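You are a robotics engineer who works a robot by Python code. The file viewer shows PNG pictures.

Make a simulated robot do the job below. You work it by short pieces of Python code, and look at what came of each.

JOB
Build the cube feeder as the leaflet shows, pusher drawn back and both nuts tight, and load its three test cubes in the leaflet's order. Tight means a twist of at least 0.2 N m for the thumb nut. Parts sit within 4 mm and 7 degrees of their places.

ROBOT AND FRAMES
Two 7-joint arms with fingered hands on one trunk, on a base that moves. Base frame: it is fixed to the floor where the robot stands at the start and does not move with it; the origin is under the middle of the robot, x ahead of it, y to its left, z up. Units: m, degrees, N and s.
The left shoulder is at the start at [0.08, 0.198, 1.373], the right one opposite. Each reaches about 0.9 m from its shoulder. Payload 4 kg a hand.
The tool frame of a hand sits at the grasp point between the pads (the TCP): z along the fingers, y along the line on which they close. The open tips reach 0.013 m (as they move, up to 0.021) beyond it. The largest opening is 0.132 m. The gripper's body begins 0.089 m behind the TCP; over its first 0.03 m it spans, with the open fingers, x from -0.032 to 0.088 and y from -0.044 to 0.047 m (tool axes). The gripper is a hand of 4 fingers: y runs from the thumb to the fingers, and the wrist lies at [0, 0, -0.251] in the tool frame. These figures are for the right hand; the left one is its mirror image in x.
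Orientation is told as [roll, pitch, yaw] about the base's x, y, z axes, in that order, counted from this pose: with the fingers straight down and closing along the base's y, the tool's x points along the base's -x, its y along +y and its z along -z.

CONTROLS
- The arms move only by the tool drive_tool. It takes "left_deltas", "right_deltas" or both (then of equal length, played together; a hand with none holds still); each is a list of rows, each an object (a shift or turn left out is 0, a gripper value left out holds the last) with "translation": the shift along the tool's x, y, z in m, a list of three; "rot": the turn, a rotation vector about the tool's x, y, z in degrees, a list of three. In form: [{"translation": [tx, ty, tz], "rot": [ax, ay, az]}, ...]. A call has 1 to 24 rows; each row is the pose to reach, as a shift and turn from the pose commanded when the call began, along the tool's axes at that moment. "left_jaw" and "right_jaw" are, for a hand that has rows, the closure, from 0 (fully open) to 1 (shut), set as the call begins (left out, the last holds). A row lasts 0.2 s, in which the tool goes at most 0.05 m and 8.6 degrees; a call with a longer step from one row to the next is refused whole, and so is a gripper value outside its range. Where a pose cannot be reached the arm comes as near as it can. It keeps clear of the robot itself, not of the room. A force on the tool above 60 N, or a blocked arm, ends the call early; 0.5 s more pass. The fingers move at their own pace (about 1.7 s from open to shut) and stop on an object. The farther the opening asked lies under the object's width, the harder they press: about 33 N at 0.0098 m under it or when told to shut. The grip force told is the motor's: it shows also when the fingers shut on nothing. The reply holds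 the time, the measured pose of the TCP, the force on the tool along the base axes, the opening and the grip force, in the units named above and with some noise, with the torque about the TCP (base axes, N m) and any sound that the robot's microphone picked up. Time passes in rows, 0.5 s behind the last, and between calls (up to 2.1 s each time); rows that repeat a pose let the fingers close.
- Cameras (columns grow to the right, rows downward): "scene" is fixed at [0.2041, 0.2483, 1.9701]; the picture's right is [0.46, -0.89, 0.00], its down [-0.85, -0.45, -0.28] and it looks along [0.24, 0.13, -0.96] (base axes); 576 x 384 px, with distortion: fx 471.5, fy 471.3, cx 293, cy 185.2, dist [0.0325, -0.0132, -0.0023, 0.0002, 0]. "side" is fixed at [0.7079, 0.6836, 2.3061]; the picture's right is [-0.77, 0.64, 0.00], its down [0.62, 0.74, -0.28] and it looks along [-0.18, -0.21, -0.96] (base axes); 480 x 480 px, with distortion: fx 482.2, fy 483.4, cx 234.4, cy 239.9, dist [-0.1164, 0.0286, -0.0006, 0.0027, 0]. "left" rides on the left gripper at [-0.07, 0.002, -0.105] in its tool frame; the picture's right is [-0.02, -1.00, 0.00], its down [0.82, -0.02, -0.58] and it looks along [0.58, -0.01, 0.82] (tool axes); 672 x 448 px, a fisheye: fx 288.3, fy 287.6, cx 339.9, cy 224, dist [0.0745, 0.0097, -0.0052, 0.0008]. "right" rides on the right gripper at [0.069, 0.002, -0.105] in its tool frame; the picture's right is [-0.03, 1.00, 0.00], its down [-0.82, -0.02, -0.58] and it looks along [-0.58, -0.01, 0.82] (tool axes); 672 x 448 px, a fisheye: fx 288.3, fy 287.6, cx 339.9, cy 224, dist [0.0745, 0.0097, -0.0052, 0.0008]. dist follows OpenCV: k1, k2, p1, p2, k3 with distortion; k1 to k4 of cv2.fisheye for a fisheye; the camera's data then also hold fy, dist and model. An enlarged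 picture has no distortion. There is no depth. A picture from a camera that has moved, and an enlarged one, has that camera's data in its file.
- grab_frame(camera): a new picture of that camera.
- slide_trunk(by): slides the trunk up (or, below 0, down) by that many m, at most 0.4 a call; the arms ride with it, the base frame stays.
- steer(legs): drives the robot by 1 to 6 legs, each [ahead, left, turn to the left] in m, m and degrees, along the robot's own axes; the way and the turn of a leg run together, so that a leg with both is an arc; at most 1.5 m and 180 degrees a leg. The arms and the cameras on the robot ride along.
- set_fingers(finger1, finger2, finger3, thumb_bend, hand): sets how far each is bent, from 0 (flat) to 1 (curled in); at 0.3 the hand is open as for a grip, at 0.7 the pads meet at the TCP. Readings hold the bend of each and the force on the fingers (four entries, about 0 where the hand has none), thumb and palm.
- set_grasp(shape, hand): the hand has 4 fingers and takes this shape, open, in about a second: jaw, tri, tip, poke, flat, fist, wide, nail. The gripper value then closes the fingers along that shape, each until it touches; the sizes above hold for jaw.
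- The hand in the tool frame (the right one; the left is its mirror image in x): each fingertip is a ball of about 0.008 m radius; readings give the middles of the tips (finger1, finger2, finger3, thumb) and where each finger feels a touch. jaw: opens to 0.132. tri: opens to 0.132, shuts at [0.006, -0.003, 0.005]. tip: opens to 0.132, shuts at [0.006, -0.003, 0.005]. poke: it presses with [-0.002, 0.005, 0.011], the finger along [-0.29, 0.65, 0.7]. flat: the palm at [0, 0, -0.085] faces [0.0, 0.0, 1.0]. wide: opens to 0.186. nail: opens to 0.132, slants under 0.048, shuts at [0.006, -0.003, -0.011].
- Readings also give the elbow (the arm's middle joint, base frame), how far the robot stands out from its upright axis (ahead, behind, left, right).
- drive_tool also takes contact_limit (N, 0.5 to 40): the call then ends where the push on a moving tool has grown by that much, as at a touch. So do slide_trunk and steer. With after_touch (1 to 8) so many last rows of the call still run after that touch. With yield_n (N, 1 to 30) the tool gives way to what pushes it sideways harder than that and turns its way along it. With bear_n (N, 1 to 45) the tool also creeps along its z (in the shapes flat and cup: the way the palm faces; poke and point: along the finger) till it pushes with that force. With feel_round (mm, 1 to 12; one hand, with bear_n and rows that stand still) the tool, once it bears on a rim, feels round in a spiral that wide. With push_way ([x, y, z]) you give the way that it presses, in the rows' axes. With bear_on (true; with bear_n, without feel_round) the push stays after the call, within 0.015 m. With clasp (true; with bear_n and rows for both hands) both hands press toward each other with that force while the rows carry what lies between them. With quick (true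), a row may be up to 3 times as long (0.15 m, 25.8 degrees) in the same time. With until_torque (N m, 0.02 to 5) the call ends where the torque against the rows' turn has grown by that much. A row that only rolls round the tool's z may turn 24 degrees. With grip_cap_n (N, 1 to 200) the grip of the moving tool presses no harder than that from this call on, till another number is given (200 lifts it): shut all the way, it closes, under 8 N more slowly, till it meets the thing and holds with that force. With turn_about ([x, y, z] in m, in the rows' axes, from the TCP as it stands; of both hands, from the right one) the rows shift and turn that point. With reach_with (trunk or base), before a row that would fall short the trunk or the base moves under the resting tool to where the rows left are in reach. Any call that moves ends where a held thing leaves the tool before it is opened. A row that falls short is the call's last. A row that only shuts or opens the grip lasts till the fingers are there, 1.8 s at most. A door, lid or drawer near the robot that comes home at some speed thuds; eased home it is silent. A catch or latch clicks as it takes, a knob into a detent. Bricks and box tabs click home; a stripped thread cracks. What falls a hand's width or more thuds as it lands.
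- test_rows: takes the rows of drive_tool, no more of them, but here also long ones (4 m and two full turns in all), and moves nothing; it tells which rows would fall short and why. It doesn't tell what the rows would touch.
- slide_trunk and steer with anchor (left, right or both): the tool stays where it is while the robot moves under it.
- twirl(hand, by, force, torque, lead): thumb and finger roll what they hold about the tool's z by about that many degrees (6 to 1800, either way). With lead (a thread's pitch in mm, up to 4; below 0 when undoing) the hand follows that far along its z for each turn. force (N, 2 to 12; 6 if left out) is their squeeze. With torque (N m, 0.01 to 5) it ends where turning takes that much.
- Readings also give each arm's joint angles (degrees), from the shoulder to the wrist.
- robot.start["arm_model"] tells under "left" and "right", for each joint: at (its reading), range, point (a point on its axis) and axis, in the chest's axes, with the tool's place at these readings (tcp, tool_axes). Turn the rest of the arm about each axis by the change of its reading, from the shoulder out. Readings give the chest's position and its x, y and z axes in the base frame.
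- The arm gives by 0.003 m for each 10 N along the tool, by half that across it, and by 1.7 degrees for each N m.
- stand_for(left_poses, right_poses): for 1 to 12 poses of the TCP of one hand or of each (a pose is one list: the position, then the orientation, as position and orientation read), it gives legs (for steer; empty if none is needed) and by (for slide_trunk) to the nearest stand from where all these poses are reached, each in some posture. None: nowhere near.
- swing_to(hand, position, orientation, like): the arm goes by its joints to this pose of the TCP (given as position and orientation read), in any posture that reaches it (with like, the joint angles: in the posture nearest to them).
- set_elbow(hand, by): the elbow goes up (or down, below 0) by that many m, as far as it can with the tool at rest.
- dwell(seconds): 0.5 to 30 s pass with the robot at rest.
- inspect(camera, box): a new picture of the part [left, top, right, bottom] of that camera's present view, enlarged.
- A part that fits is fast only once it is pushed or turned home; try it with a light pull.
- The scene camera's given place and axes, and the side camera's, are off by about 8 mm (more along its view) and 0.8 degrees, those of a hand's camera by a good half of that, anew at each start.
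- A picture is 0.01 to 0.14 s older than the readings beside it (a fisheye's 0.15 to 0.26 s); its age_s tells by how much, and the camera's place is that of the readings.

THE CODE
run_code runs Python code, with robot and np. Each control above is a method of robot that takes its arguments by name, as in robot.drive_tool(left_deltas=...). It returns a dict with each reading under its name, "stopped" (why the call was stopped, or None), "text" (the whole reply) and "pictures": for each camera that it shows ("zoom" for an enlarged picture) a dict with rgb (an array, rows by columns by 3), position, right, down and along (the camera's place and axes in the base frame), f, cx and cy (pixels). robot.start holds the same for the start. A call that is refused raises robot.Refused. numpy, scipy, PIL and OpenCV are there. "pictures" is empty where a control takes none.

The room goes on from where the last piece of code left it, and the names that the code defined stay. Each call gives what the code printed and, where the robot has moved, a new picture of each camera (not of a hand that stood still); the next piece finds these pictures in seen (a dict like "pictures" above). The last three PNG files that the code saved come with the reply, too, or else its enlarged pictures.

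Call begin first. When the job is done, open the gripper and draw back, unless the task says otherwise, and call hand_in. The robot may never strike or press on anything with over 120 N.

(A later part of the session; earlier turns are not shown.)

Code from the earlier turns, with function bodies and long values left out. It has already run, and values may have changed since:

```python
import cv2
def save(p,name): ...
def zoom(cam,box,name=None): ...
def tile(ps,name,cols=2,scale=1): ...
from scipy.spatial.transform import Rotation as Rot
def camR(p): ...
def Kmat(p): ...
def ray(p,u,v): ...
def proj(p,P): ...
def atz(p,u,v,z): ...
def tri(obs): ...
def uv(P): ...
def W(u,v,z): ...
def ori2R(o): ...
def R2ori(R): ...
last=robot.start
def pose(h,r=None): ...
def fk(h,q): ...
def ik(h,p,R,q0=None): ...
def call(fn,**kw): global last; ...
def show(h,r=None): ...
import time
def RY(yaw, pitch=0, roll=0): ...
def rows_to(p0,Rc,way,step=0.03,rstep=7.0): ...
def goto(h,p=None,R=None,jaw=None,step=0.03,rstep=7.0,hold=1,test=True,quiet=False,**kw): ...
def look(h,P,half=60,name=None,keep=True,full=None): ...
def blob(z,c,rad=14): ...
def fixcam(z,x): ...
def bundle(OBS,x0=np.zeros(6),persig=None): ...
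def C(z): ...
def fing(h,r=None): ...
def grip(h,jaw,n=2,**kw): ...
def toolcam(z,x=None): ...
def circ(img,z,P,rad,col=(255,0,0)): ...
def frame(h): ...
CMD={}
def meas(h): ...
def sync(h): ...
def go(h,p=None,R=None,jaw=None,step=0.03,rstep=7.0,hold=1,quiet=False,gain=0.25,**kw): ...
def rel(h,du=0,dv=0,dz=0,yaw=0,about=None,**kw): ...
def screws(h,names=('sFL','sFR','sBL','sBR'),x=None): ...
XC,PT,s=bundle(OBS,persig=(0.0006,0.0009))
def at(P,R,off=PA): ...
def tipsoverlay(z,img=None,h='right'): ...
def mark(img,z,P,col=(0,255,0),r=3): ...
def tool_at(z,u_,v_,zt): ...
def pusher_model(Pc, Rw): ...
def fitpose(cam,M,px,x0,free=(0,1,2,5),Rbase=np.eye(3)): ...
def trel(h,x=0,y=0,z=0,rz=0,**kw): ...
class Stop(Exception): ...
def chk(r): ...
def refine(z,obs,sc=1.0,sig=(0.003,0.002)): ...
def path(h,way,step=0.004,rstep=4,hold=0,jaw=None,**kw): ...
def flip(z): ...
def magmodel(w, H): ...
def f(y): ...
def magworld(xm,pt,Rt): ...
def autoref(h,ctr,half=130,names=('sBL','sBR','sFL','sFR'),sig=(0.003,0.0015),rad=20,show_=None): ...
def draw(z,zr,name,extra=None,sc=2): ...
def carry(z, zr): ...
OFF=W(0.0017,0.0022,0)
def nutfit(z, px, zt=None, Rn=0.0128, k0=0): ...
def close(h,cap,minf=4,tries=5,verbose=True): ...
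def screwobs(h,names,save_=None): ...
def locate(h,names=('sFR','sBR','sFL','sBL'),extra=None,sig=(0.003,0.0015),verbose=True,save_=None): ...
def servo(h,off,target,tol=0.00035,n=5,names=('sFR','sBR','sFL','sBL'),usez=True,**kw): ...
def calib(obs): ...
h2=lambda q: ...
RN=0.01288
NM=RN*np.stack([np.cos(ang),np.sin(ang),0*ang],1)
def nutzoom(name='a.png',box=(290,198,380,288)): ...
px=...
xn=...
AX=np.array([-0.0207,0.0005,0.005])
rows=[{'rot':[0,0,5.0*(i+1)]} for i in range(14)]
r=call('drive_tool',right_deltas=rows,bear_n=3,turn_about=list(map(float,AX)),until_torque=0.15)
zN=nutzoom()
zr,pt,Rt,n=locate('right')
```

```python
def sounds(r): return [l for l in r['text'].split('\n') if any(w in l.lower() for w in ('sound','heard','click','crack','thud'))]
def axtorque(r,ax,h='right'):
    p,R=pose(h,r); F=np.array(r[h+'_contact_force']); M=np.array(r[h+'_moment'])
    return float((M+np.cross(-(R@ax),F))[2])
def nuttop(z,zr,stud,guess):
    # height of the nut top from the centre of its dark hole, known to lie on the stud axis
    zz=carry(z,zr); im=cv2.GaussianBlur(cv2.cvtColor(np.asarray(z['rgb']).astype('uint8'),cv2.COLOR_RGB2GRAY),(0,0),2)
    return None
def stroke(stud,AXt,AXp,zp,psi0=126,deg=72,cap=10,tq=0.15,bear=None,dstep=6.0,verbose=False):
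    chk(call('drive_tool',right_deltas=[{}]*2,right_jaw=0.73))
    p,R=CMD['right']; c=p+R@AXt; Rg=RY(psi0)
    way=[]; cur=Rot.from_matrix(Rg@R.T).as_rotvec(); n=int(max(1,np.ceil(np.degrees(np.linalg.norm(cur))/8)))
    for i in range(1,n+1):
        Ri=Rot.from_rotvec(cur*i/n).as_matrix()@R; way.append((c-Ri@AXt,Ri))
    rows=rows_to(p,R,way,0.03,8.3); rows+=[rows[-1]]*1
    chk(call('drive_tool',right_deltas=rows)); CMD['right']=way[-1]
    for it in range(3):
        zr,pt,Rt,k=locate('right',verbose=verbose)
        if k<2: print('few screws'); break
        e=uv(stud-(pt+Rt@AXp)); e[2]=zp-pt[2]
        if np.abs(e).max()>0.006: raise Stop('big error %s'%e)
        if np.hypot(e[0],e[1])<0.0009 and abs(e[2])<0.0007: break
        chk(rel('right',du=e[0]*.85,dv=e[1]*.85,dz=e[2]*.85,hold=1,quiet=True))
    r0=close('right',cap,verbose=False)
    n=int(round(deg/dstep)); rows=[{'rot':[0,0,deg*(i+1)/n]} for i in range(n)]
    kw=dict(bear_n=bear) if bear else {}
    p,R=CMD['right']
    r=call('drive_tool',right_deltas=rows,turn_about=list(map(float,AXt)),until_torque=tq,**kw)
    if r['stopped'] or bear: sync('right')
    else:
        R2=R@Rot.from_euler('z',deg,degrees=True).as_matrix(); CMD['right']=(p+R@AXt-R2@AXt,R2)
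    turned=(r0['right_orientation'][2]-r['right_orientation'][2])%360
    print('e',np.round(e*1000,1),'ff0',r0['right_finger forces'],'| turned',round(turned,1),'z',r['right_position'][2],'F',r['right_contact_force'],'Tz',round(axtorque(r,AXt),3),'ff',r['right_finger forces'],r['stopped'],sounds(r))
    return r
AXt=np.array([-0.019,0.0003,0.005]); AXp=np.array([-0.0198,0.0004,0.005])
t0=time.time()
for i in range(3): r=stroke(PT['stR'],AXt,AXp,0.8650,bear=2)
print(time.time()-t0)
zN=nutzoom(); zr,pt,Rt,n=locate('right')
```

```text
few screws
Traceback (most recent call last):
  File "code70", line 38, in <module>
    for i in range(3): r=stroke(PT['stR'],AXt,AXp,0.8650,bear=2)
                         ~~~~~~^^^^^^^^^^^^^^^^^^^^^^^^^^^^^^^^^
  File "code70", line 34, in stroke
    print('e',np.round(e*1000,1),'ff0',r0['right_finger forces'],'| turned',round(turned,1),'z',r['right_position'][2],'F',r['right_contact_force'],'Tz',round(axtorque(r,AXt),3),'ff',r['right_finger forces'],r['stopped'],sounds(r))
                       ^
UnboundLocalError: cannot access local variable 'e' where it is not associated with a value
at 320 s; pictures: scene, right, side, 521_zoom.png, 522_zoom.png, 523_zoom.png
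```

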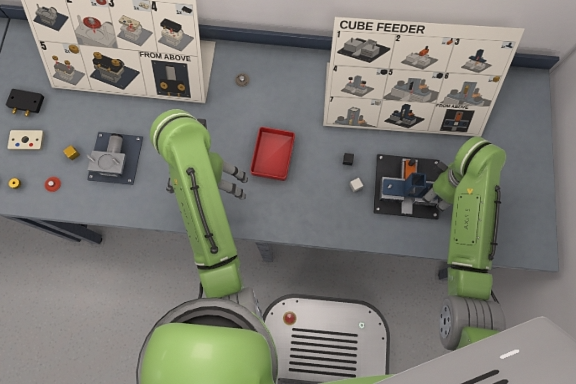

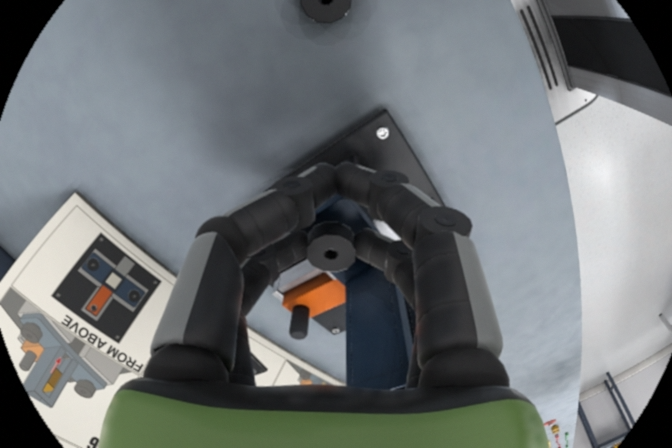

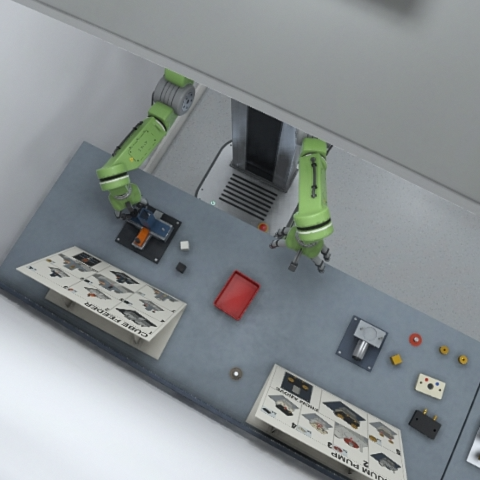

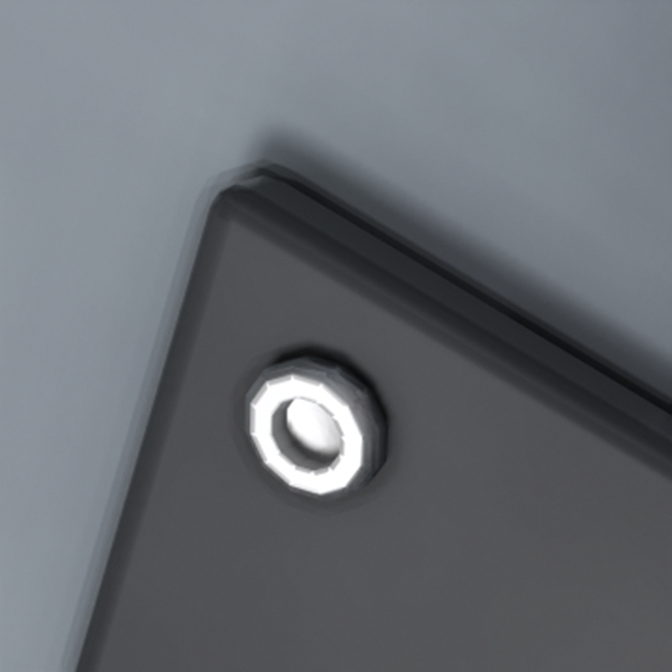

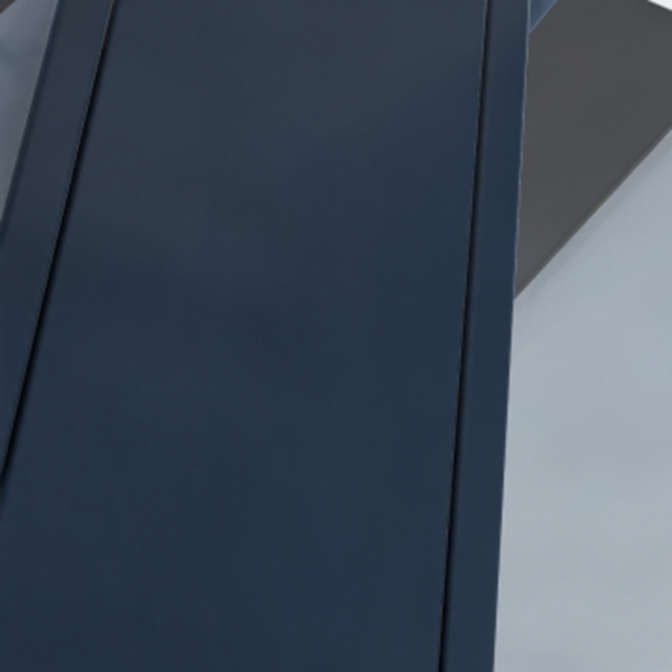

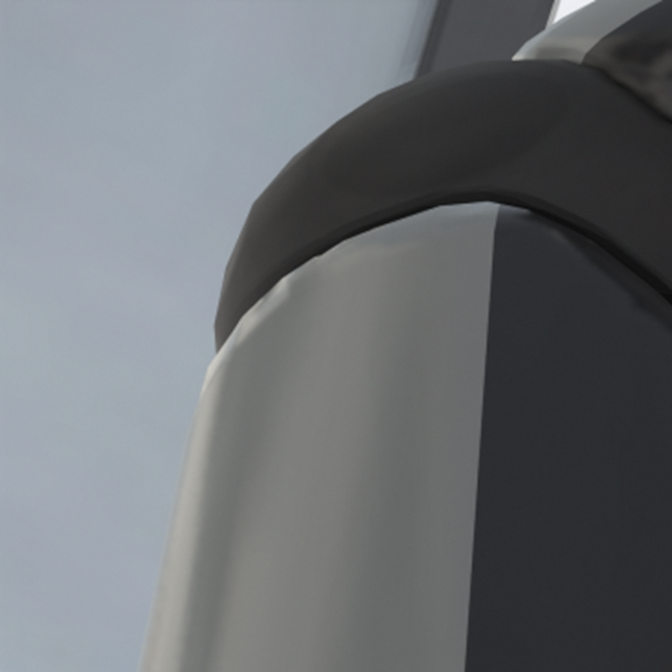

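```python
def nuthole(z,guess):
    im=cv2.GaussianBlur(cv2.cvtColor(np.asarray(z['rgb']).astype('uint8'),cv2.COLOR_RGB2GRAY),(0,0),2).astype(float)
    x0,y0=int(guess[0])-110,int(guess[1])-95; x0=max(x0,0); y0=max(y0,0); w=im[y0:y0+190,x0:x0+220]
    th=np.median(w)*0.62
    cs,_=cv2.findContours((w<th).astype('uint8'),cv2.RETR_EXTERNAL,cv2.CHAIN_APPROX_NONE); best=None
    for c_ in cs:
        hh=cv2.convexHull(c_); M=cv2.moments(hh)
        if M['m00']<2500 or M['m00']>14000: continue
        if hh[:,0,0].min()<1 or hh[:,0,1].min()<1 or hh[:,0,0].max()>w.shape[1]-2 or hh[:,0,1].max()>w.shape[0]-2: continue
        best=(x0+M['m10']/M['m00'],y0+M['m01']/M['m00'])
    return best
NH=[0.866]
def nutheight(zr,stud,name=None):
    P=np.array([stud[0],stud[1],NH[-1]]); z=look('right',P-OFF,45,name,keep=False); zz=carry(z,zr)
    q=nuthole(z,proj(zz,P))
    if q is None: return None
    o,d=ray(zz,*q); t=((P-o)[:2]@d[:2])/(d[:2]@d[:2]); Q=o+t*d
    return Q[2],np.linalg.norm((Q-P)[:2])
def regrip(stud,AXt,AXp,zp,psi0,verbose=False,name=None):
    chk(call('drive_tool',right_deltas=[{}]*2,right_jaw=0.73))
    zr,pt,Rt,k=locate('right',verbose=verbose); e=np.zeros(3); nh=None
    if k>=2:
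        e=stud-(pt+Rt@AXp); e[2]=zp-pt[2]; nh=nutheight(zr,stud,name)
        if np.abs(e).max()>0.006: raise Stop('big error %s'%e)
    p,R=CMD['right']; c=p+R@AXt; Rg=RY(psi0)
    way=[]; cur=Rot.from_matrix(Rg@R.T).as_rotvec(); n=int(max(1,np.ceil(np.degrees(np.linalg.norm(cur))/8)))
    for i in range(1,n+1):
        Ri=Rot.from_rotvec(cur*i/n).as_matrix()@R; way.append((c+0.8*e*i/n-Ri@AXt,Ri))
    rows=rows_to(p,R,way,0.03,8.3); rows+=[rows[-1]]*1
    chk(call('drive_tool',right_deltas=rows,contact_limit=8) if False else call('drive_tool',right_deltas=rows)); CMD['right']=way[-1]
    print('k',k,'e',np.round(uv(e)*1000,1),'nut top',None if nh is None else np.round(np.array(nh)*1000,2),end=' ')
def turn(AXt,deg=72,cap=10,tq=0.15,bear=None,dstep=6.0):
    r0=close('right',cap,verbose=False)
    n=int(round(deg/dstep)); rows=[{'rot':[0,0,deg*(i+1)/n]} for i in range(n)]
    kw=dict(bear_n=bear) if bear else {}
    p,R=CMD['right']
    r=call('drive_tool',right_deltas=rows,turn_about=list(map(float,AXt)),until_torque=tq,**kw)
    if r['stopped'] or bear: sync('right')
    else:
        R2=R@Rot.from_euler('z',deg,degrees=True).as_matrix(); CMD['right']=(p+R@AXt-R2@AXt,R2)
    turned=(r0['right_orientation'][2]-r['right_orientation'][2]+180)%360-180
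    print('F0',r0['right_contact_force'],'| turned',round(turned,1),'z',r['right_position'][2],'F',r['right_contact_force'],'Tz',round(axtorque(r,AXt),3),'ff',[x for x in r['right_finger forces'] if x>0.5],r['stopped'],sounds(r))
    return r
t0=time.time()
for i in range(4):
    regrip(PT['stR'],AXt,AXp,0.8650,126,name='a.png'); r=turn(AXt,bear=2)
    if r['stopped']: break
print(time.time()-t0)
```

```text
k 2 e [ 2.1 -0.4  0.1] nut top [866.93   0.11] F0 [0.3, 0.2, -1.7] | turned 72.2 z 0.8627 F [0.1, -0.4, 1.4] Tz 0.024 ff [9.1, 9.7] None []
k 2 e [-0.6 -0.8  0.8] nut top [866.77   0.18] F0 [-0.5, -3.0, -1.1] | turned 57.7 z 0.8606 F [-2.1, -2.6, 2.4] Tz 0.069 ff [7.8, 8.0] stopped in row 11 (right hand): the torque grew by the amount asked; the commanded pose is now the measured one []
42.795722007751465
at 345 s; pictures: scene, right, side, a.png
```

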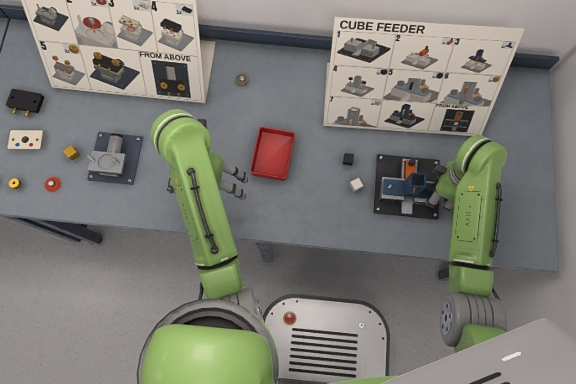

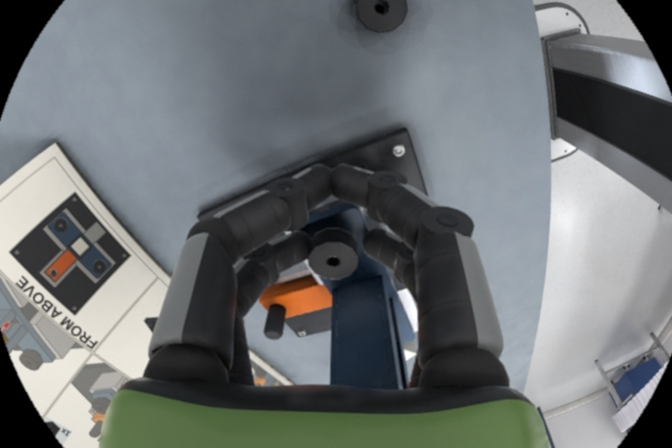

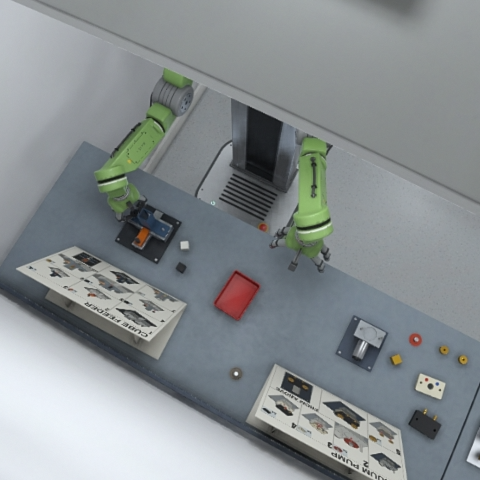

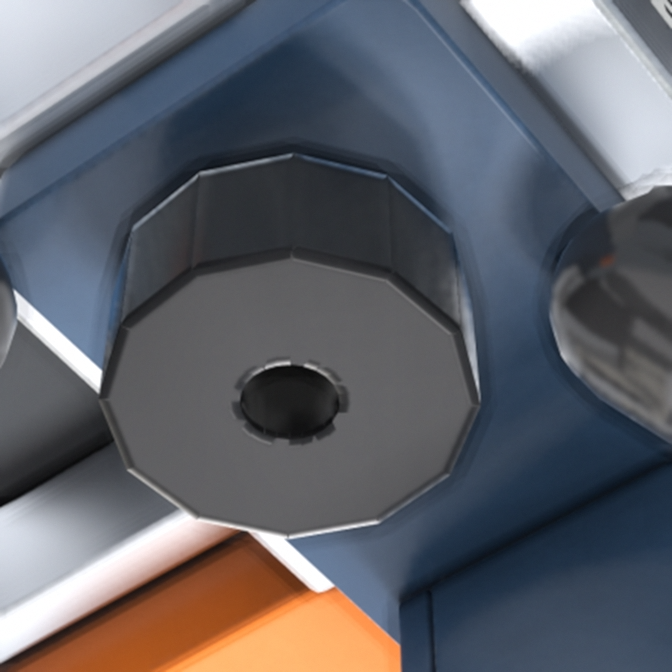

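```python
def regrip(stud,AXt,AXp,psi0,verbose=False,name=None,zmin=0.8632,dz=0.0):
    chk(call('drive_tool',right_deltas=[{}]*2,right_jaw=0.73))
    zr,pt,Rt,k=locate('right',verbose=verbose); e=np.zeros(3); nh=None
    if k>=2:
        nh=nutheight(zr,stud,name)
        if nh is not None and nh[1]<0.0008 and abs(nh[0]-NH[-1])<0.002: NH.append(nh[0])
        e=stud-(pt+Rt@AXp); e[2]=max(NH[-1]+dz,zmin)-pt[2]
        if np.abs(e).max()>0.006: raise Stop('big error %s'%e)
    p,R=CMD['right']; c=p+R@AXt; Rg=RY(psi0)
    way=[]; cur=Rot.from_matrix(Rg@R.T).as_rotvec(); n=int(max(1,np.ceil(np.degrees(np.linalg.norm(cur))/8)))
    for i in range(1,n+1):
        Ri=Rot.from_rotvec(cur*i/n).as_matrix()@R; way.append((c+0.8*e*i/n-Ri@AXt,Ri))
    rows=rows_to(p,R,way,0.03,8.3); rows+=[rows[-1]]*1
    chk(call('drive_tool',right_deltas=rows)); CMD['right']=way[-1]
    print('k',k,'e',np.round(uv(e)*1000,1),'nut top',None if nh is None else np.round(np.array(nh)*1000,2),end=' ')
t0=time.time()
for i in range(5):
    regrip(PT['stR'],AXt,AXp,126,name='a.png'); r=turn(AXt,tq=0.18)
    if r['stopped']: break
print(time.time()-t0)
```

```text
k 2 e [ 0.7 -0.3  4.6] nut top [866.51   0.27] F0 [0.2, 0.5, -1.3] | turned 71.9 z 0.8628 F [-1.0, 1.4, -0.9] Tz 0.025 ff [9.2, 7.7] None []
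k 2 e [-0.4 -0.1  1. ] nut top [866.26   0.14] F0 [0.1, -0.8, -1.3] | turned 72.0 z 0.8635 F [-0.8, 3.0, -3.4] Tz 0.051 ff [8.9, 7.1] None []
k 2 e [ 1.1 -1.2  0.2] nut top [866.31   0.08] F0 [0.5, -0.8, -1.3] | turned 72.2 z 0.8649 F [-3.0, -1.1, -2.3] Tz 0.02 ff [10.1, 7.3] None []
k 2 e [-0.8  1.2 -1.2] nut top [866.07   0.08] F0 [-0.1, -0.9, -1.8] | turned 72.0 z 0.8637 F [0.8, 1.0, -1.3] Tz -0.02 ff [8.3, 9.2] None []
k 2 e [1.  0.1 0.3] nut top [865.87   0.22] F0 [0.1, 1.6, -0.6] | turned 72.0 z 0.8636 F [-0.2, -0.2, 0.1] Tz 0.037 ff [8.5, 8.5] None []
97.54487347602844
at 405 s; pictures: scene, right, side, a.png
```

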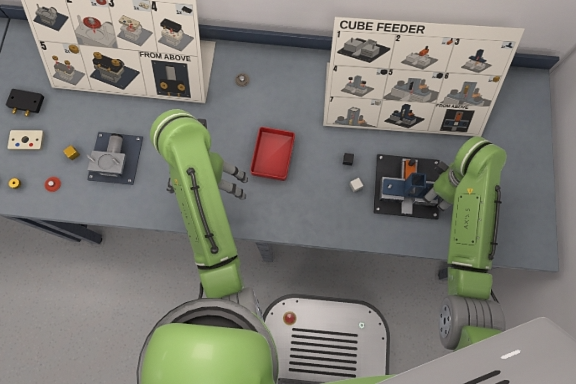

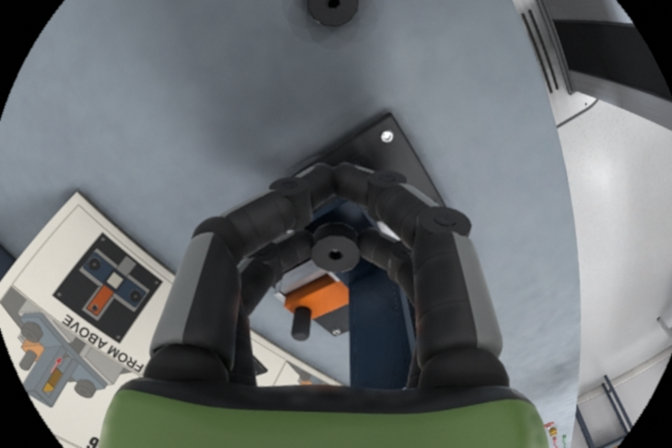

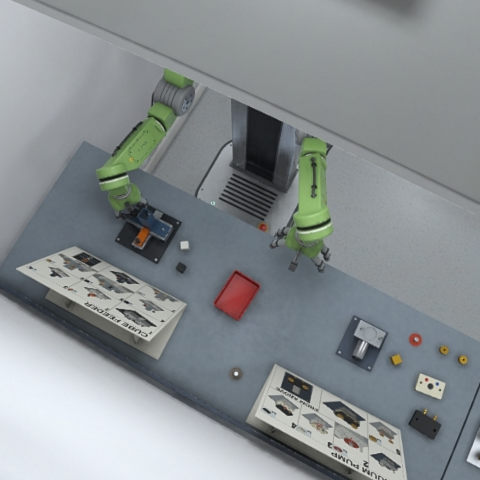

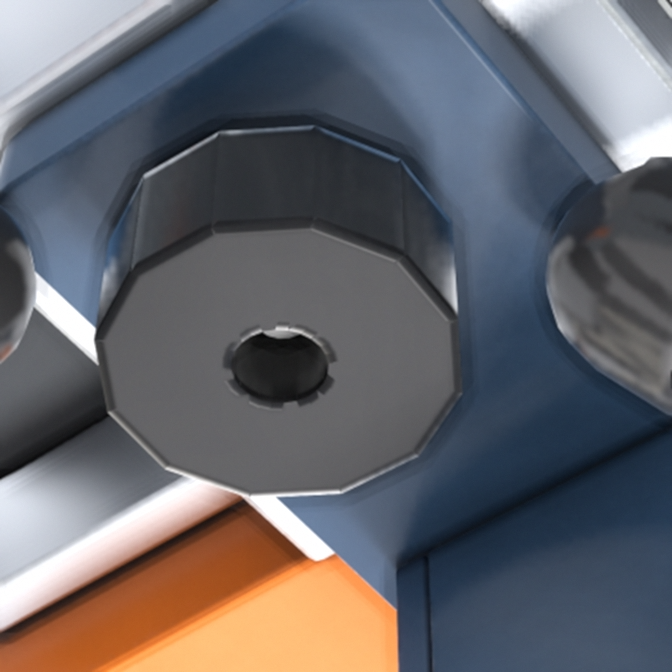

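```python
def regrip(stud,AXt,AXp,psi0,verbose=False,name=None,zmin=0.8632,dz=0.0,adv=0.0002,**kw):
    chk(call('drive_tool',right_deltas=[{}]*2,right_jaw=0.73))
    zr,pt,Rt,k=locate('right',verbose=verbose,**kw); e=np.zeros(3); nh=None
    NH.append(NH[-1]-adv)
    if k>=2:
        if name: nh=nutheight(zr,stud,name)
        e=stud-(pt+Rt@AXp); e[2]=max(NH[-1]+dz,zmin)-pt[2]
        if np.abs(e).max()>0.006: raise Stop('big error %s'%e)
    p,R=CMD['right']; c=p+R@AXt; Rg=RY(psi0)
    way=[]; cur=Rot.from_matrix(Rg@R.T).as_rotvec(); n=int(max(1,np.ceil(np.degrees(np.linalg.norm(cur))/8)))
    for i in range(1,n+1):
        Ri=Rot.from_rotvec(cur*i/n).as_matrix()@R; way.append((c+0.6*e*i/n-Ri@AXt,Ri))
    rows=rows_to(p,R,way,0.03,8.3); rows+=[rows[-1]]*1
    chk(call('drive_tool',right_deltas=rows)); CMD['right']=way[-1]
    print('k',k,'e',np.round(uv(e)*1000,1),'NH',round(NH[-1]*1000,1),None if nh is None else np.round(np.array(nh)*1000,2),end=' ')
t0=time.time()
for i in range(12):
    regrip(PT['stR'],AXt,AXp,126,name='a.png' if i%4==3 else None,names=('sFR','sBL')); r=turn(AXt,tq=0.18)
    if r['stopped']: break
print(time.time()-t0)
```

```text
k 2 e [ 0.1  0.6 -0.1] NH 865.7 None F0 [1.4, 0.0, -1.3] | turned 71.8 z 0.8633 F [0.1, -0.4, -2.3] Tz 0.034 ff [9.2, 8.4] None []
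k 2 e [-1.2 -0.2 -1.2] NH 865.5 None F0 [-0.3, 0.6, -1.3] | turned 72.3 z 0.8638 F [1.0, 2.6, -0.9] Tz 0.016 ff [7.9, 9.2] None []
k 2 e [ 0.9  0.9 -0.7] NH 865.3 None F0 [0.0, 0.7, -0.5] | turned 72.2 z 0.8643 F [-0.1, -0.8, -2.7] Tz 0.032 ff [8.1, 8.4] None []
k 2 e [ 0.7 -0.5 -0.4] NH 865.1 [865.25   0.09] F0 [2.3, 1.1, -1.2] | turned 72.4 z 0.863 F [0.1, -3.2, -1.1] Tz 0.037 ff [7.6, 8.3] None []
k 2 e [-1.4 -0.  -0.5] NH 864.9 None F0 [0.8, 0.0, 0.1] | turned 72.1 z 0.8625 F [1.6, 1.5, -0.5] Tz -0.017 ff [7.5, 8.4] None []
k 2 e [0.7 0.4 0.5] NH 864.7 None F0 [-0.8, -1.0, -0.7] | turned 72.0 z 0.8624 F [0.4, -3.7, 2.0] Tz 0.034 ff [9.7, 10.0] None []
k 2 e [-0.6 -0.1 -0.5] NH 864.5 None F0 [2.0, 2.1, -0.9] | turned 71.9 z 0.8621 F [5.1, 2.3, -1.6] Tz 0.053 ff [6.3, 9.4] None []
k 2 e [-0.2 -0.2 -0.8] NH 864.3 [864.63   0.12] F0 [-1.0, 0.3, -0.5] | turned 72.0 z 0.8605 F [1.4, 1.2, -0.4] Tz 0.03 ff [7.6, 8.4] None []
k 2 e [-0.  -0.8 -0.3] NH 864.1 None F0 [-1.1, -2.2, 0.0] | turned 72.1 z 0.8603 F [-2.2, 2.4, -0.4] Tz 0.018 ff [8.8, 5.6] None []
k 2 e [-0.1  0.6 -0.7] NH 863.9 None F0 [1.5, -1.6, 0.5] | turned 48.6 z 0.8618 F [-1.0, -4.4, 0.9] Tz 0.068 ff [10.2, 5.7] stopped in row 9 (right hand): the torque grew by the amount asked; the commanded pose is now the measured one []
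155.6705846786499
at 519 s; pictures: scene, right, side, a.png
```

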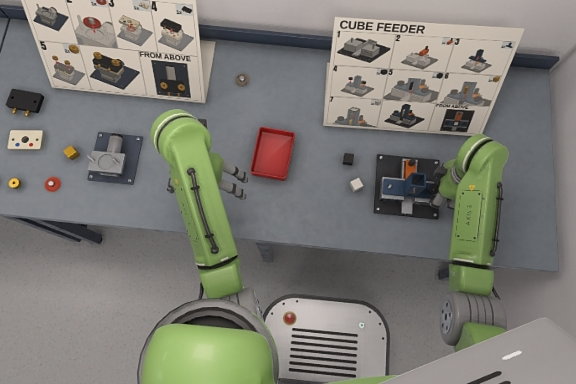

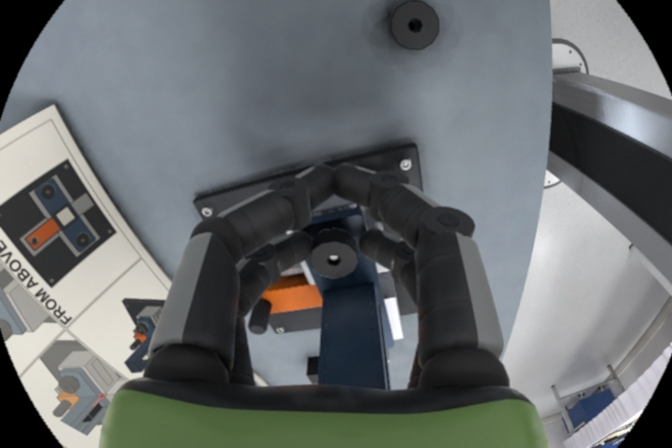

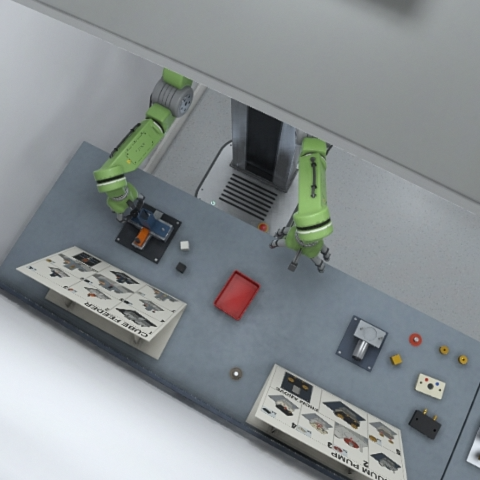

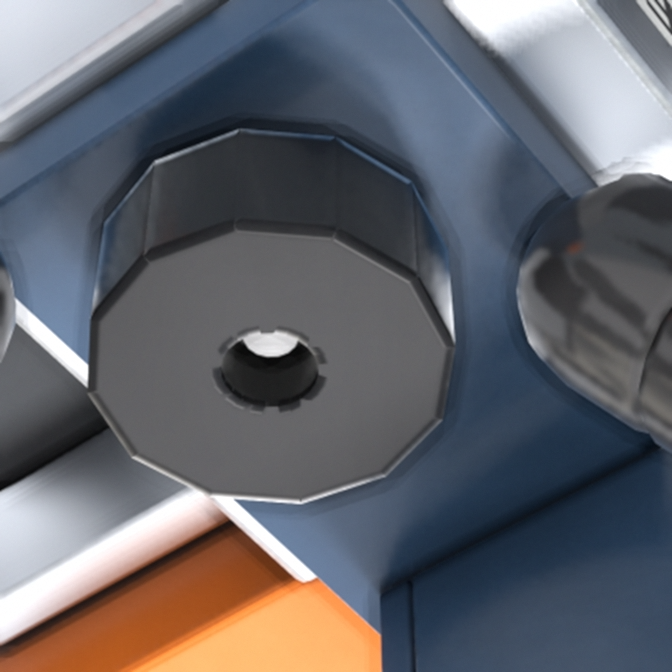

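```python
r=call('dwell',seconds=1); show('right'); fing('right'); print(r.get('right_touch'),axtorque(r,AXt))
zr,pt,Rt,k=locate('right'); print('stud in tool',Rt.T@(PT['stR']-pt))
zN=nutzoom(box=(280,195,390,305)); 
```

```text
right uvz [ 0.6176 -0.1741  0.8617] ori [0.1, 0.6, 98.3] F [0.2, -4.4, -0.2] M [-0.04, 0.07, 0.06] w 0.0077 g 10.2 stop None
  shape tip w 0.0077 g 10.2 bend [0.71, 0.63, 0.64, 0.7] ff [0.1, 9.5, 5.6, 0.1, 0.0, 0.0] tips [[0.0179, 0.0067, 0.0046], [-0.018, 0.0197, 0.0054], [-0.0179, -0.0177, 0.0029], [0.0184, -0.0051, 0.004]]
[None, [-0.0234, 0.0188, 0.0126], [-0.0194, -0.0133, 0.0036], None] 0.05036228686377263
 locate ['sFR', 'sBR', 'sBL'] shift [-0.1  0.   1.5] res 0.7 tool [ 0.6157 -0.1732  0.863 ] [ 0.11  0.5  76.83]
stud in tool [-0.0234 -0.0004  0.0032]
at 523 s; pictures: scene, side, a.png
```

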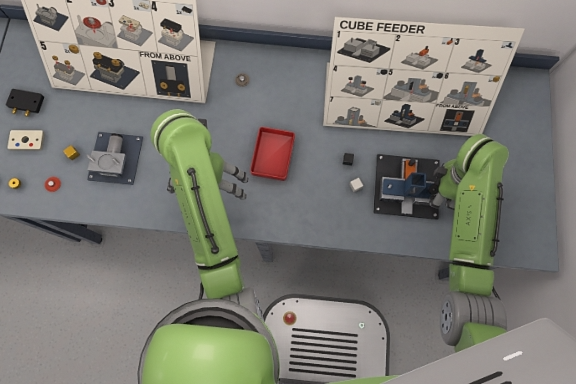

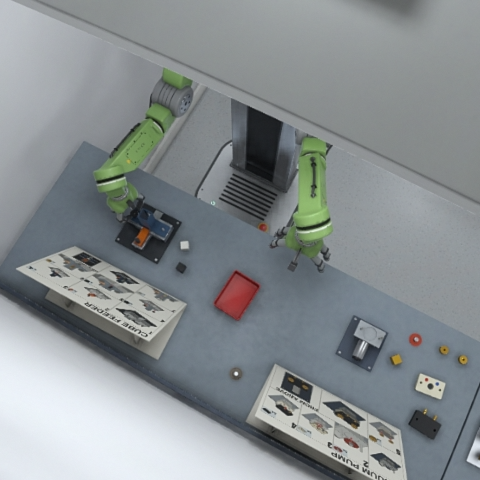

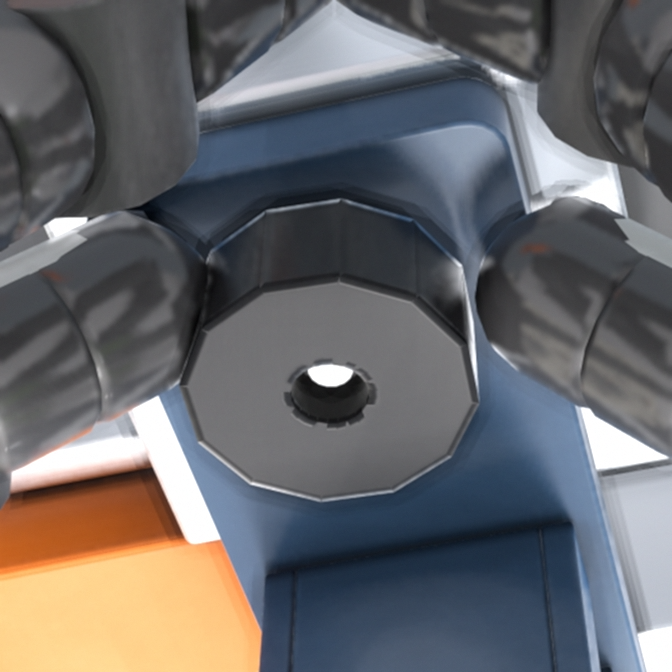

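```python
chk(call('drive_tool',right_deltas=[{}]*2,right_jaw=0.73)); sync('right'); rel('right',dz=0.002,quiet=True)
AXp=np.array([-0.0190,0.0004,0.005]); AXt=np.array([-0.0185,0.0003,0.005])
for i in range(12):
    regrip(PT['stR'],AXt,AXp,126,name='a.png' if i%4==3 else None,zmin=0.8650,names=('sFR','sBL','sBR') if i==0 else ('sFR','sBL')); r=turn(AXt,tq=0.18)
    if r['stopped']: break
print(r.get('right_touch'))
```

```text
k 2 e [ 1.4  2.6 -0.4] NH 863.7 None F0 [0.5, 0.6, -1.3] | turned 71.9 z 0.8623 F [-2.0, 2.4, 0.4] Tz 0.014 ff [10.7, 8.0] None []
k 2 e [0.2 1.1 1.3] NH 863.5 None F0 [0.8, -0.1, -2.6] | turned 72.0 z 0.8628 F [-0.4, -1.3, -1.3] Tz 0.048 ff [9.1, 8.0] None []
k 2 e [ 0.3  1.  -0.3] NH 863.3 None F0 [0.1, 0.7, -1.1] | turned 71.7 z 0.8638 F [-0.1, 1.9, -1.3] Tz 0.13 ff [9.9, 10.2] None []
k 2 e [-0.   0.9 -0.3] NH 863.1 [863.86   0.2 ] F0 [0.0, 0.5, -1.1] | turned 71.8 z 0.8642 F [2.9, 3.5, 0.3] Tz 0.067 ff [9.0, 11.0] None []
k 2 e [-0.5 -1.4 -0.8] NH 862.9 None F0 [1.2, 0.9, -2.2] | turned 71.6 z 0.8639 F [0.0, 1.9, -0.8] Tz 0.052 ff [7.2, 7.5] None []
k 2 e [-0.4  0.3  1. ] NH 862.7 None F0 [-0.5, 0.2, -0.7] | turned 72.1 z 0.8646 F [-0.5, -2.3, 1.1] Tz 0.121 ff [8.4, 8.3] None []
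k 2 e [ 0.2  0.1 -0.7] NH 862.5 None F0 [-0.1, 1.0, -1.9] | turned 71.7 z 0.8636 F [-0.9, -1.3, -0.7] Tz 0.099 ff [8.9, 7.9] None []
k 2 e [ 0.   0.3 -1.1] NH 862.3 [863.82   0.25] F0 [0.1, 0.6, -1.5] | turned 72.2 z 0.861 F [0.2, -2.9, 2.5] Tz 0.096 ff [7.6, 8.6] None []
k 2 e [ 1.6 -0.1  1.5] NH 862.1 None F0 [0.3, 0.6, -1.7] | turned 71.7 z 0.864 F [1.8, 3.1, -1.3] Tz 0.119 ff [8.1, 10.4] None []
k 2 e [-0.8 -0.3 -1.5] NH 861.9 None F0 [1.4, -1.2, 0.6] | turned 71.3 z 0.8626 F [-3.0, -4.7, -0.6] Tz 0.096 ff [7.7, 5.0] None []
k 2 e [1.3 1.6 0.2] NH 861.7 None F0 [0.2, -0.3, -1.9] | turned 72.1 z 0.8621 F [-1.3, 3.4, 0.6] Tz 0.102 ff [8.8, 9.2] None []
k 1 e [0. 0. 0.] NH 861.5 None F0 [-0.3, -0.9, -0.2] | turned 72.0 z 0.8629 F [3.2, 5.3, -0.1] Tz 0.155 ff [7.7, 12.3] None []
[None, [-0.0173, 0.0129, 0.0057], [-0.0172, -0.0127, 0.0053], None]
at 664 s; pictures: scene, right, side, a.png
```

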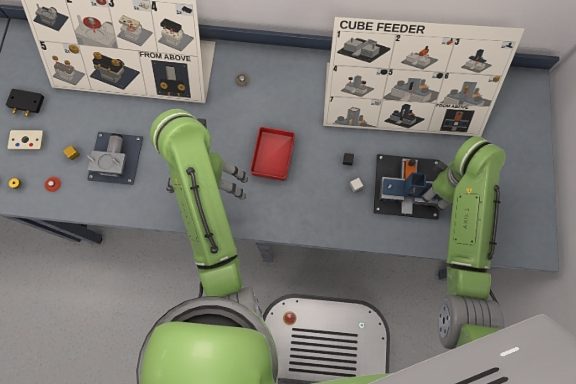

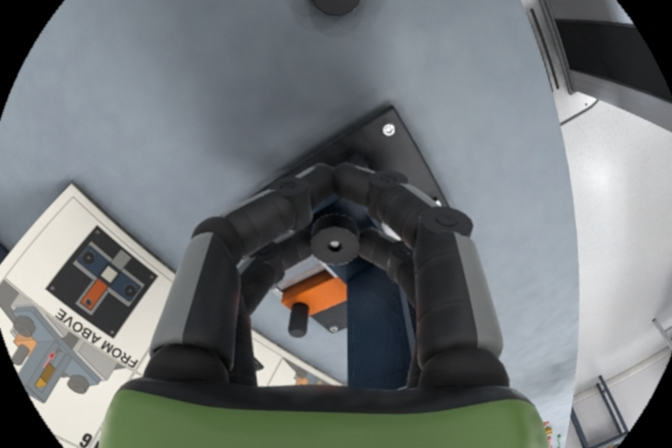

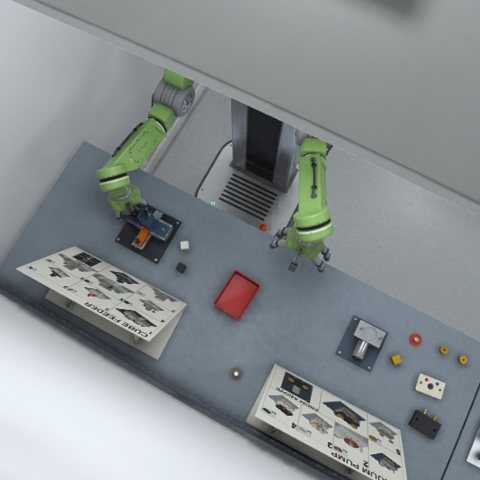

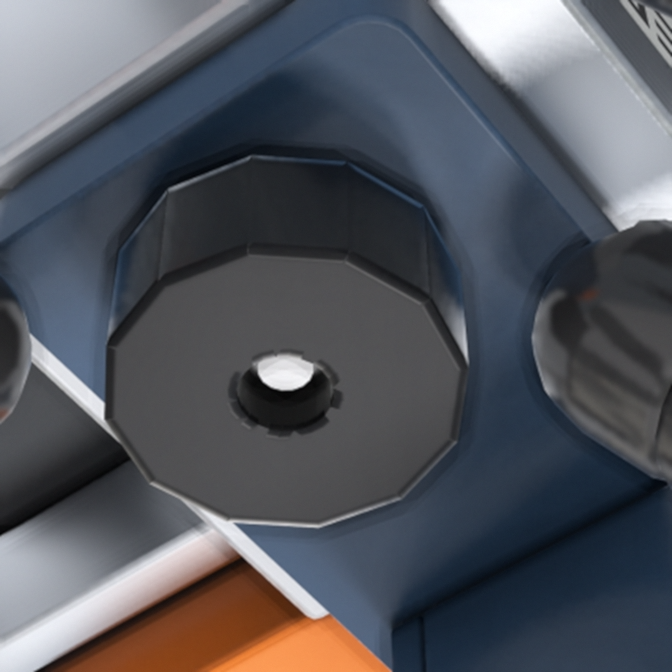

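```python
print(last['chest position'],last['trunk travel left (down, up)'],last['right_joint angles'])
chk(call('drive_tool',right_deltas=[{}]*2,right_jaw=0.70)); sync('right')
def spin(psi,AXt,hold=2):
    p,R=CMD['right']; c=p+R@AXt; Rg=RY(psi); way=[]; cur=Rot.from_matrix(Rg@R.T).as_rotvec(); n=int(max(1,np.ceil(np.degrees(np.linalg.norm(cur))/6)))
    for i in range(1,n+1):
        Ri=Rot.from_rotvec(cur*i/n).as_matrix()@R; way.append((c-Ri@AXt,Ri))
    rows=rows_to(p,R,way,0.03,8.3); rows+=[rows[-1]]*hold
    chk(call('drive_tool',right_deltas=rows)); CMD['right']=way[-1]
rel('right',dz=0.001,quiet=True); spin(92,AXt)
zr,pt,Rt,k=locate('right',save_='b.png'); print('stud in tool',Rt.T@(PT['stR']-pt))
zN=nutzoom()
```

```text
[0.1218, 0.0925, 1.3935] [-0.804, 0.036] [2.4, -7.9, 31.3, 78.4, 135.7, 126.2, -10.3]
 locate ['sBR', 'sFL'] shift [-0.5 -0.9  0.8] res 2.6 tool [ 0.6237 -0.168   0.8651] [ 0.51 -0.   91.9 ]
stud in tool [-0.0176  0.0016  0.0056]
at 668 s; pictures: scene, right, side, b.png, a.png
```

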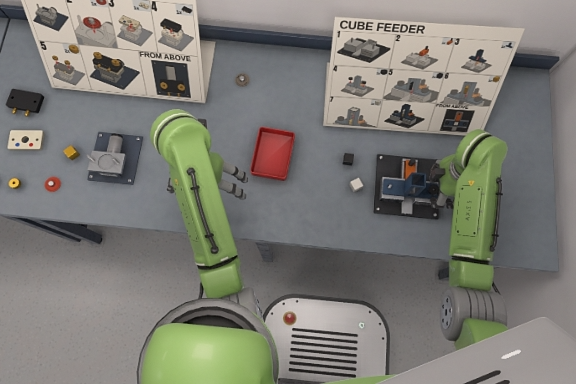

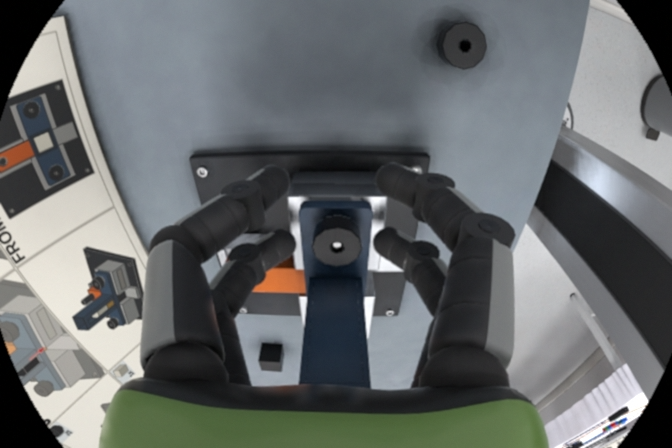

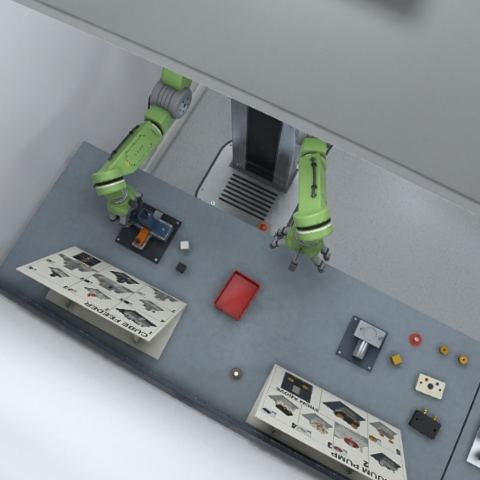

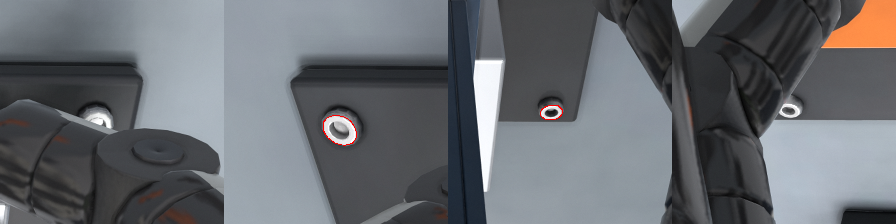

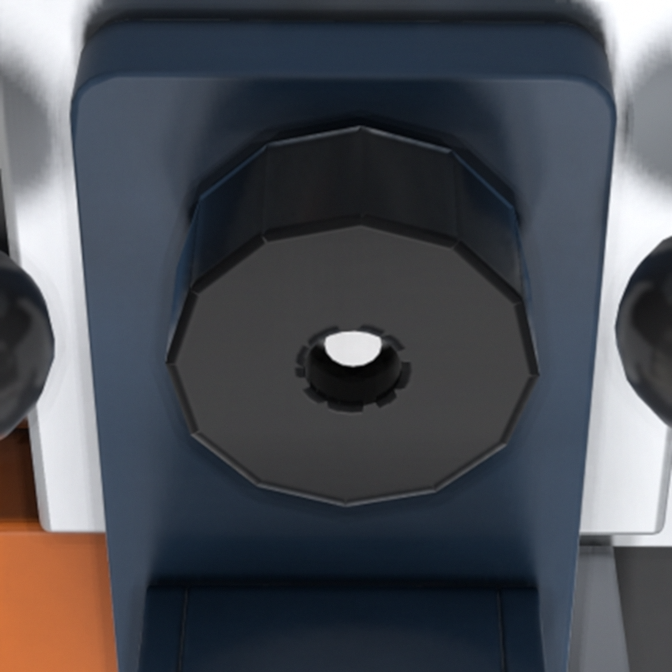

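```python
px=[(362,216),(458,241),(524,302),(540,375),(510,444),(437,491),(346,505),(257,483),(191,432),(166,361),(194,288),(264,233)]
y=nutfit(zN,px,Rn=RN,k0=0.5); print('nut top',uv(pt+Rt@y[:3]))
psi_now=R2ori(Rt)[2]-21.5; vert=psi_now-np.degrees(y[3]); print('psi',psi_now,'vertex psi',vert)
# centre, then go to flats
chk(trel('right',y[0]+0.0188,y[1]-0.0004,-0.0005,hold=2))
spin(R2ori(CMD['right'][1])[2]-21.5-np.degrees(y[3])+15,AXt)
zr,pt,Rt,k=locate('right'); print('stud in tool',Rt.T@(PT['stR']-pt))
r=close('right',33); show('right')
def tstep(deg,AXt,tq=0.35,n=2):
    p,R=CMD['right']; rows=[{'rot':[0,0,deg*(i+1)/n]} for i in range(n)]+[{'rot':[0,0,deg]}]*3
    r=call('drive_tool',right_deltas=rows,turn_about=list(map(float,AXt)),until_torque=tq)
    if r['stopped']: sync('right')
    else:
        R2=R@Rot.from_euler('z',deg,degrees=True).as_matrix(); CMD['right']=(p+R@AXt-R2@AXt,R2)
    T=axtorque(r,AXt); print('psi',round(r['right_orientation'][2]-21.5,1),'T',round(T,3),'F',r['right_contact_force'],'ff',[x for x in r['right_finger forces'] if x>0.5],r['stopped'],sounds(r)); return r,T
Z0=nutzoom('a.png')
for i in range(6):
    r,T=tstep(3,AXt)
    if T>0.27 or r['stopped']: break
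print(r.get('right_touch'))
zN=nutzoom('b.png')
```

```text
nut xy [-18.1846   1.483 ] z 3.5012040101387556 ang 4.093111205524123 rms 0.88
nut top [ 0.6216 -0.1499  0.8616]
psi 91.89665506422514 vertex psi 87.80354385870102
right uvz [ 0.6229 -0.1695  0.8644] ori [0.5, 0.0, 113.6] F [0.0, 1.0, 0.1] M [0.01, 0.02, 0.02] w 0.0394 g 0.0 stop None
 locate ['sBR', 'sFL'] shift [-1.2 -0.5  3. ] res 0.9 tool [ 0.6253 -0.1687  0.8671] [  0.14   0.07 102.63]
stud in tool [-0.0185 -0.0003  0.0075]
  shape tip w 0.0061 g 32.9 bend [0.71, 0.65, 0.65, 0.72] ff [0.0, 28.4, 28.7, 0.1, 0.0, 0.1] tips [[0.0183, 0.0066, 0.0035], [-0.0186, 0.0165, 0.0046], [-0.0179, -0.0166, 0.0043], [0.0182, -0.0022, 0.0022]]
  touch [None, [-0.0181, 0.0118, 0.0044], [-0.0182, -0.013, 0.0043], None]
right uvz [ 0.6249 -0.1693  0.864 ] ori [0.2, 0.2, 124.2] F [-0.2, 0.2, -2.8] M [-0.03, -0.03, 0.04] w 0.0061 g 32.9 stop None
psi 100.0 T 0.095 F [-0.4, 0.1, -3.9] ff [29.2, 29.0] None []
psi 97.4 T 0.223 F [-0.4, -1.2, -1.6] ff [30.6, 29.1] None []
psi 94.2 T 0.237 F [-1.6, -0.8, -0.9] ff [31.0, 29.3] None []
psi 91.3 T 0.284 F [-0.4, -1.2, -1.0] ff [31.0, 29.9] None []
[None, [-0.0184, 0.0122, 0.0041], [-0.018, -0.0134, 0.004], None]
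at 677 s; pictures: scene, right, side, a.png, b.png
```

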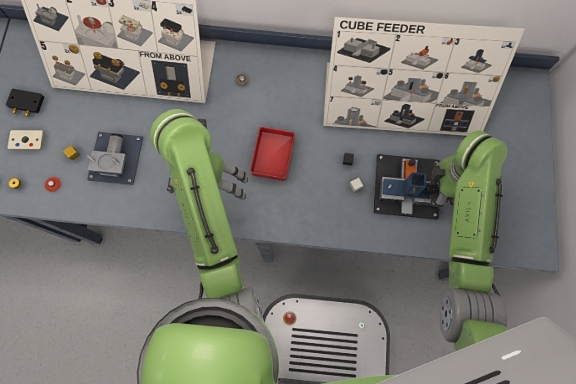

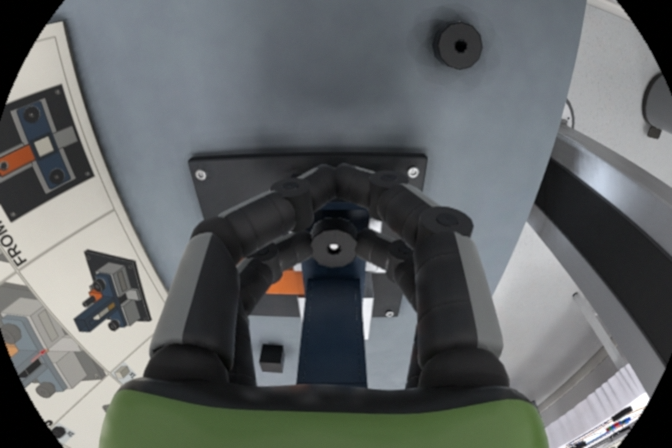

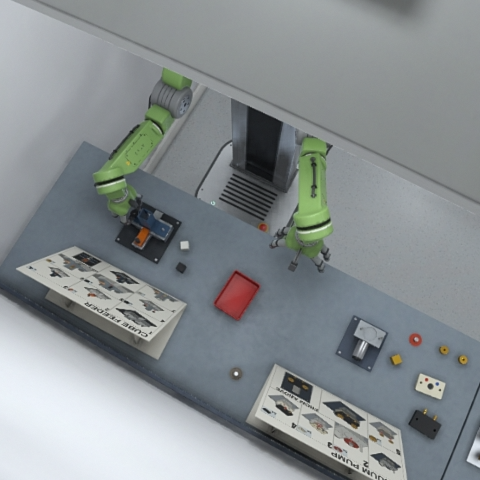

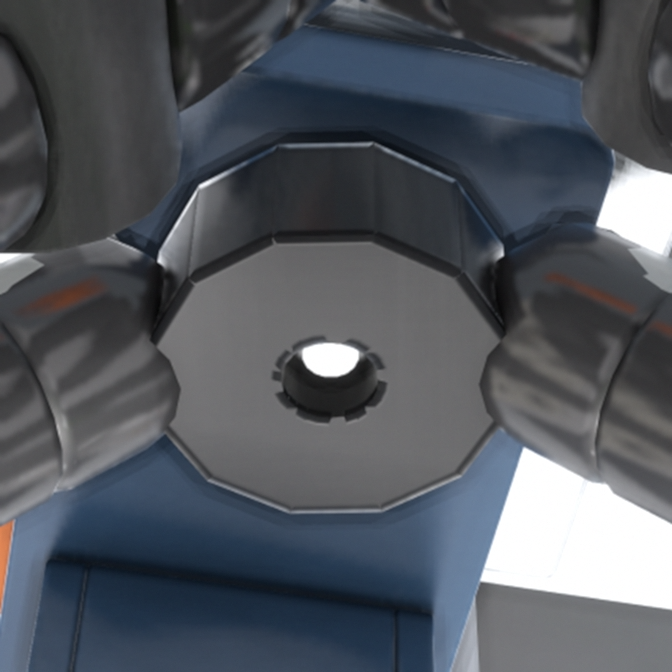

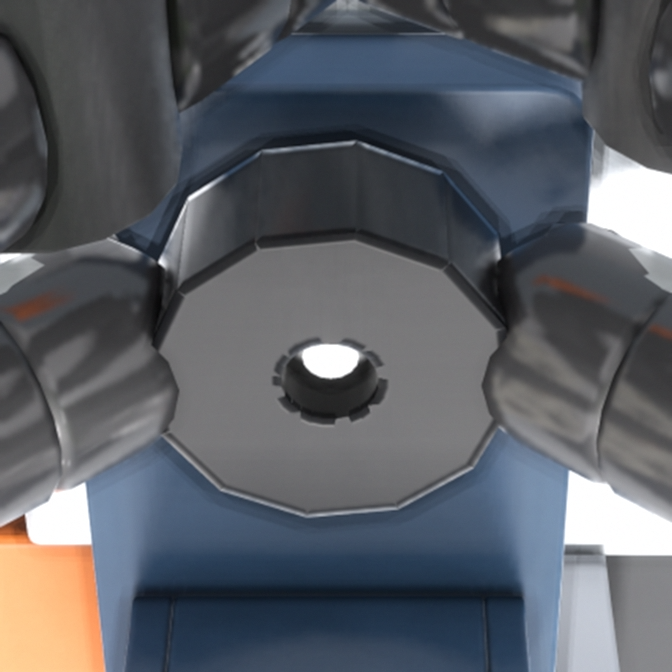

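```python
def meanT(AXt,n=5):
    Ts=[axtorque(call('dwell',seconds=0.5),AXt) for i in range(n)]; print('T',np.round(Ts,3),'mean',round(np.mean(Ts),3)); return np.mean(Ts)
meanT(AXt,3)
for i in range(3):
    r,T=tstep(3,AXt,tq=0.25)
    T=meanT(AXt,3)
    if T>0.30 or r['stopped']: break
zN=nutzoom('a.png')
chk(call('drive_tool',right_deltas=[{}]*3,right_jaw=0.70)); sync('right'); meanT(AXt,6)
zr,pt,Rt,k=locate('right'); zN=nutzoom('b.png')
```

```text
T [0.213 0.229 0.195] mean 0.212
psi 88.5 T 0.24 F [-1.6, -0.4, -0.1] ff [31.3, 29.6] None []
T [0.294 0.248 0.192] mean 0.245
psi 85.5 T 0.263 F [-2.5, 1.2, -2.8] ff [31.4, 29.8] None []
T [0.267 0.218 0.275] mean 0.253
psi 82.2 T 0.277 F [0.2, 0.8, -2.1] ff [30.6, 30.8] None []
T [0.29  0.266 0.257] mean 0.271
T [-0.018  0.019  0.003  0.02  -0.013  0.   ] mean 0.002
 locate ['sFR', 'sBR', 'sFL', 'sBL'] shift [0.2 1.6 2.2] res 1.1 tool [ 0.6186 -0.1688  0.8658] [-0.01  0.2  81.75]
at 694 s; pictures: scene, right, side, a.png, b.png
```

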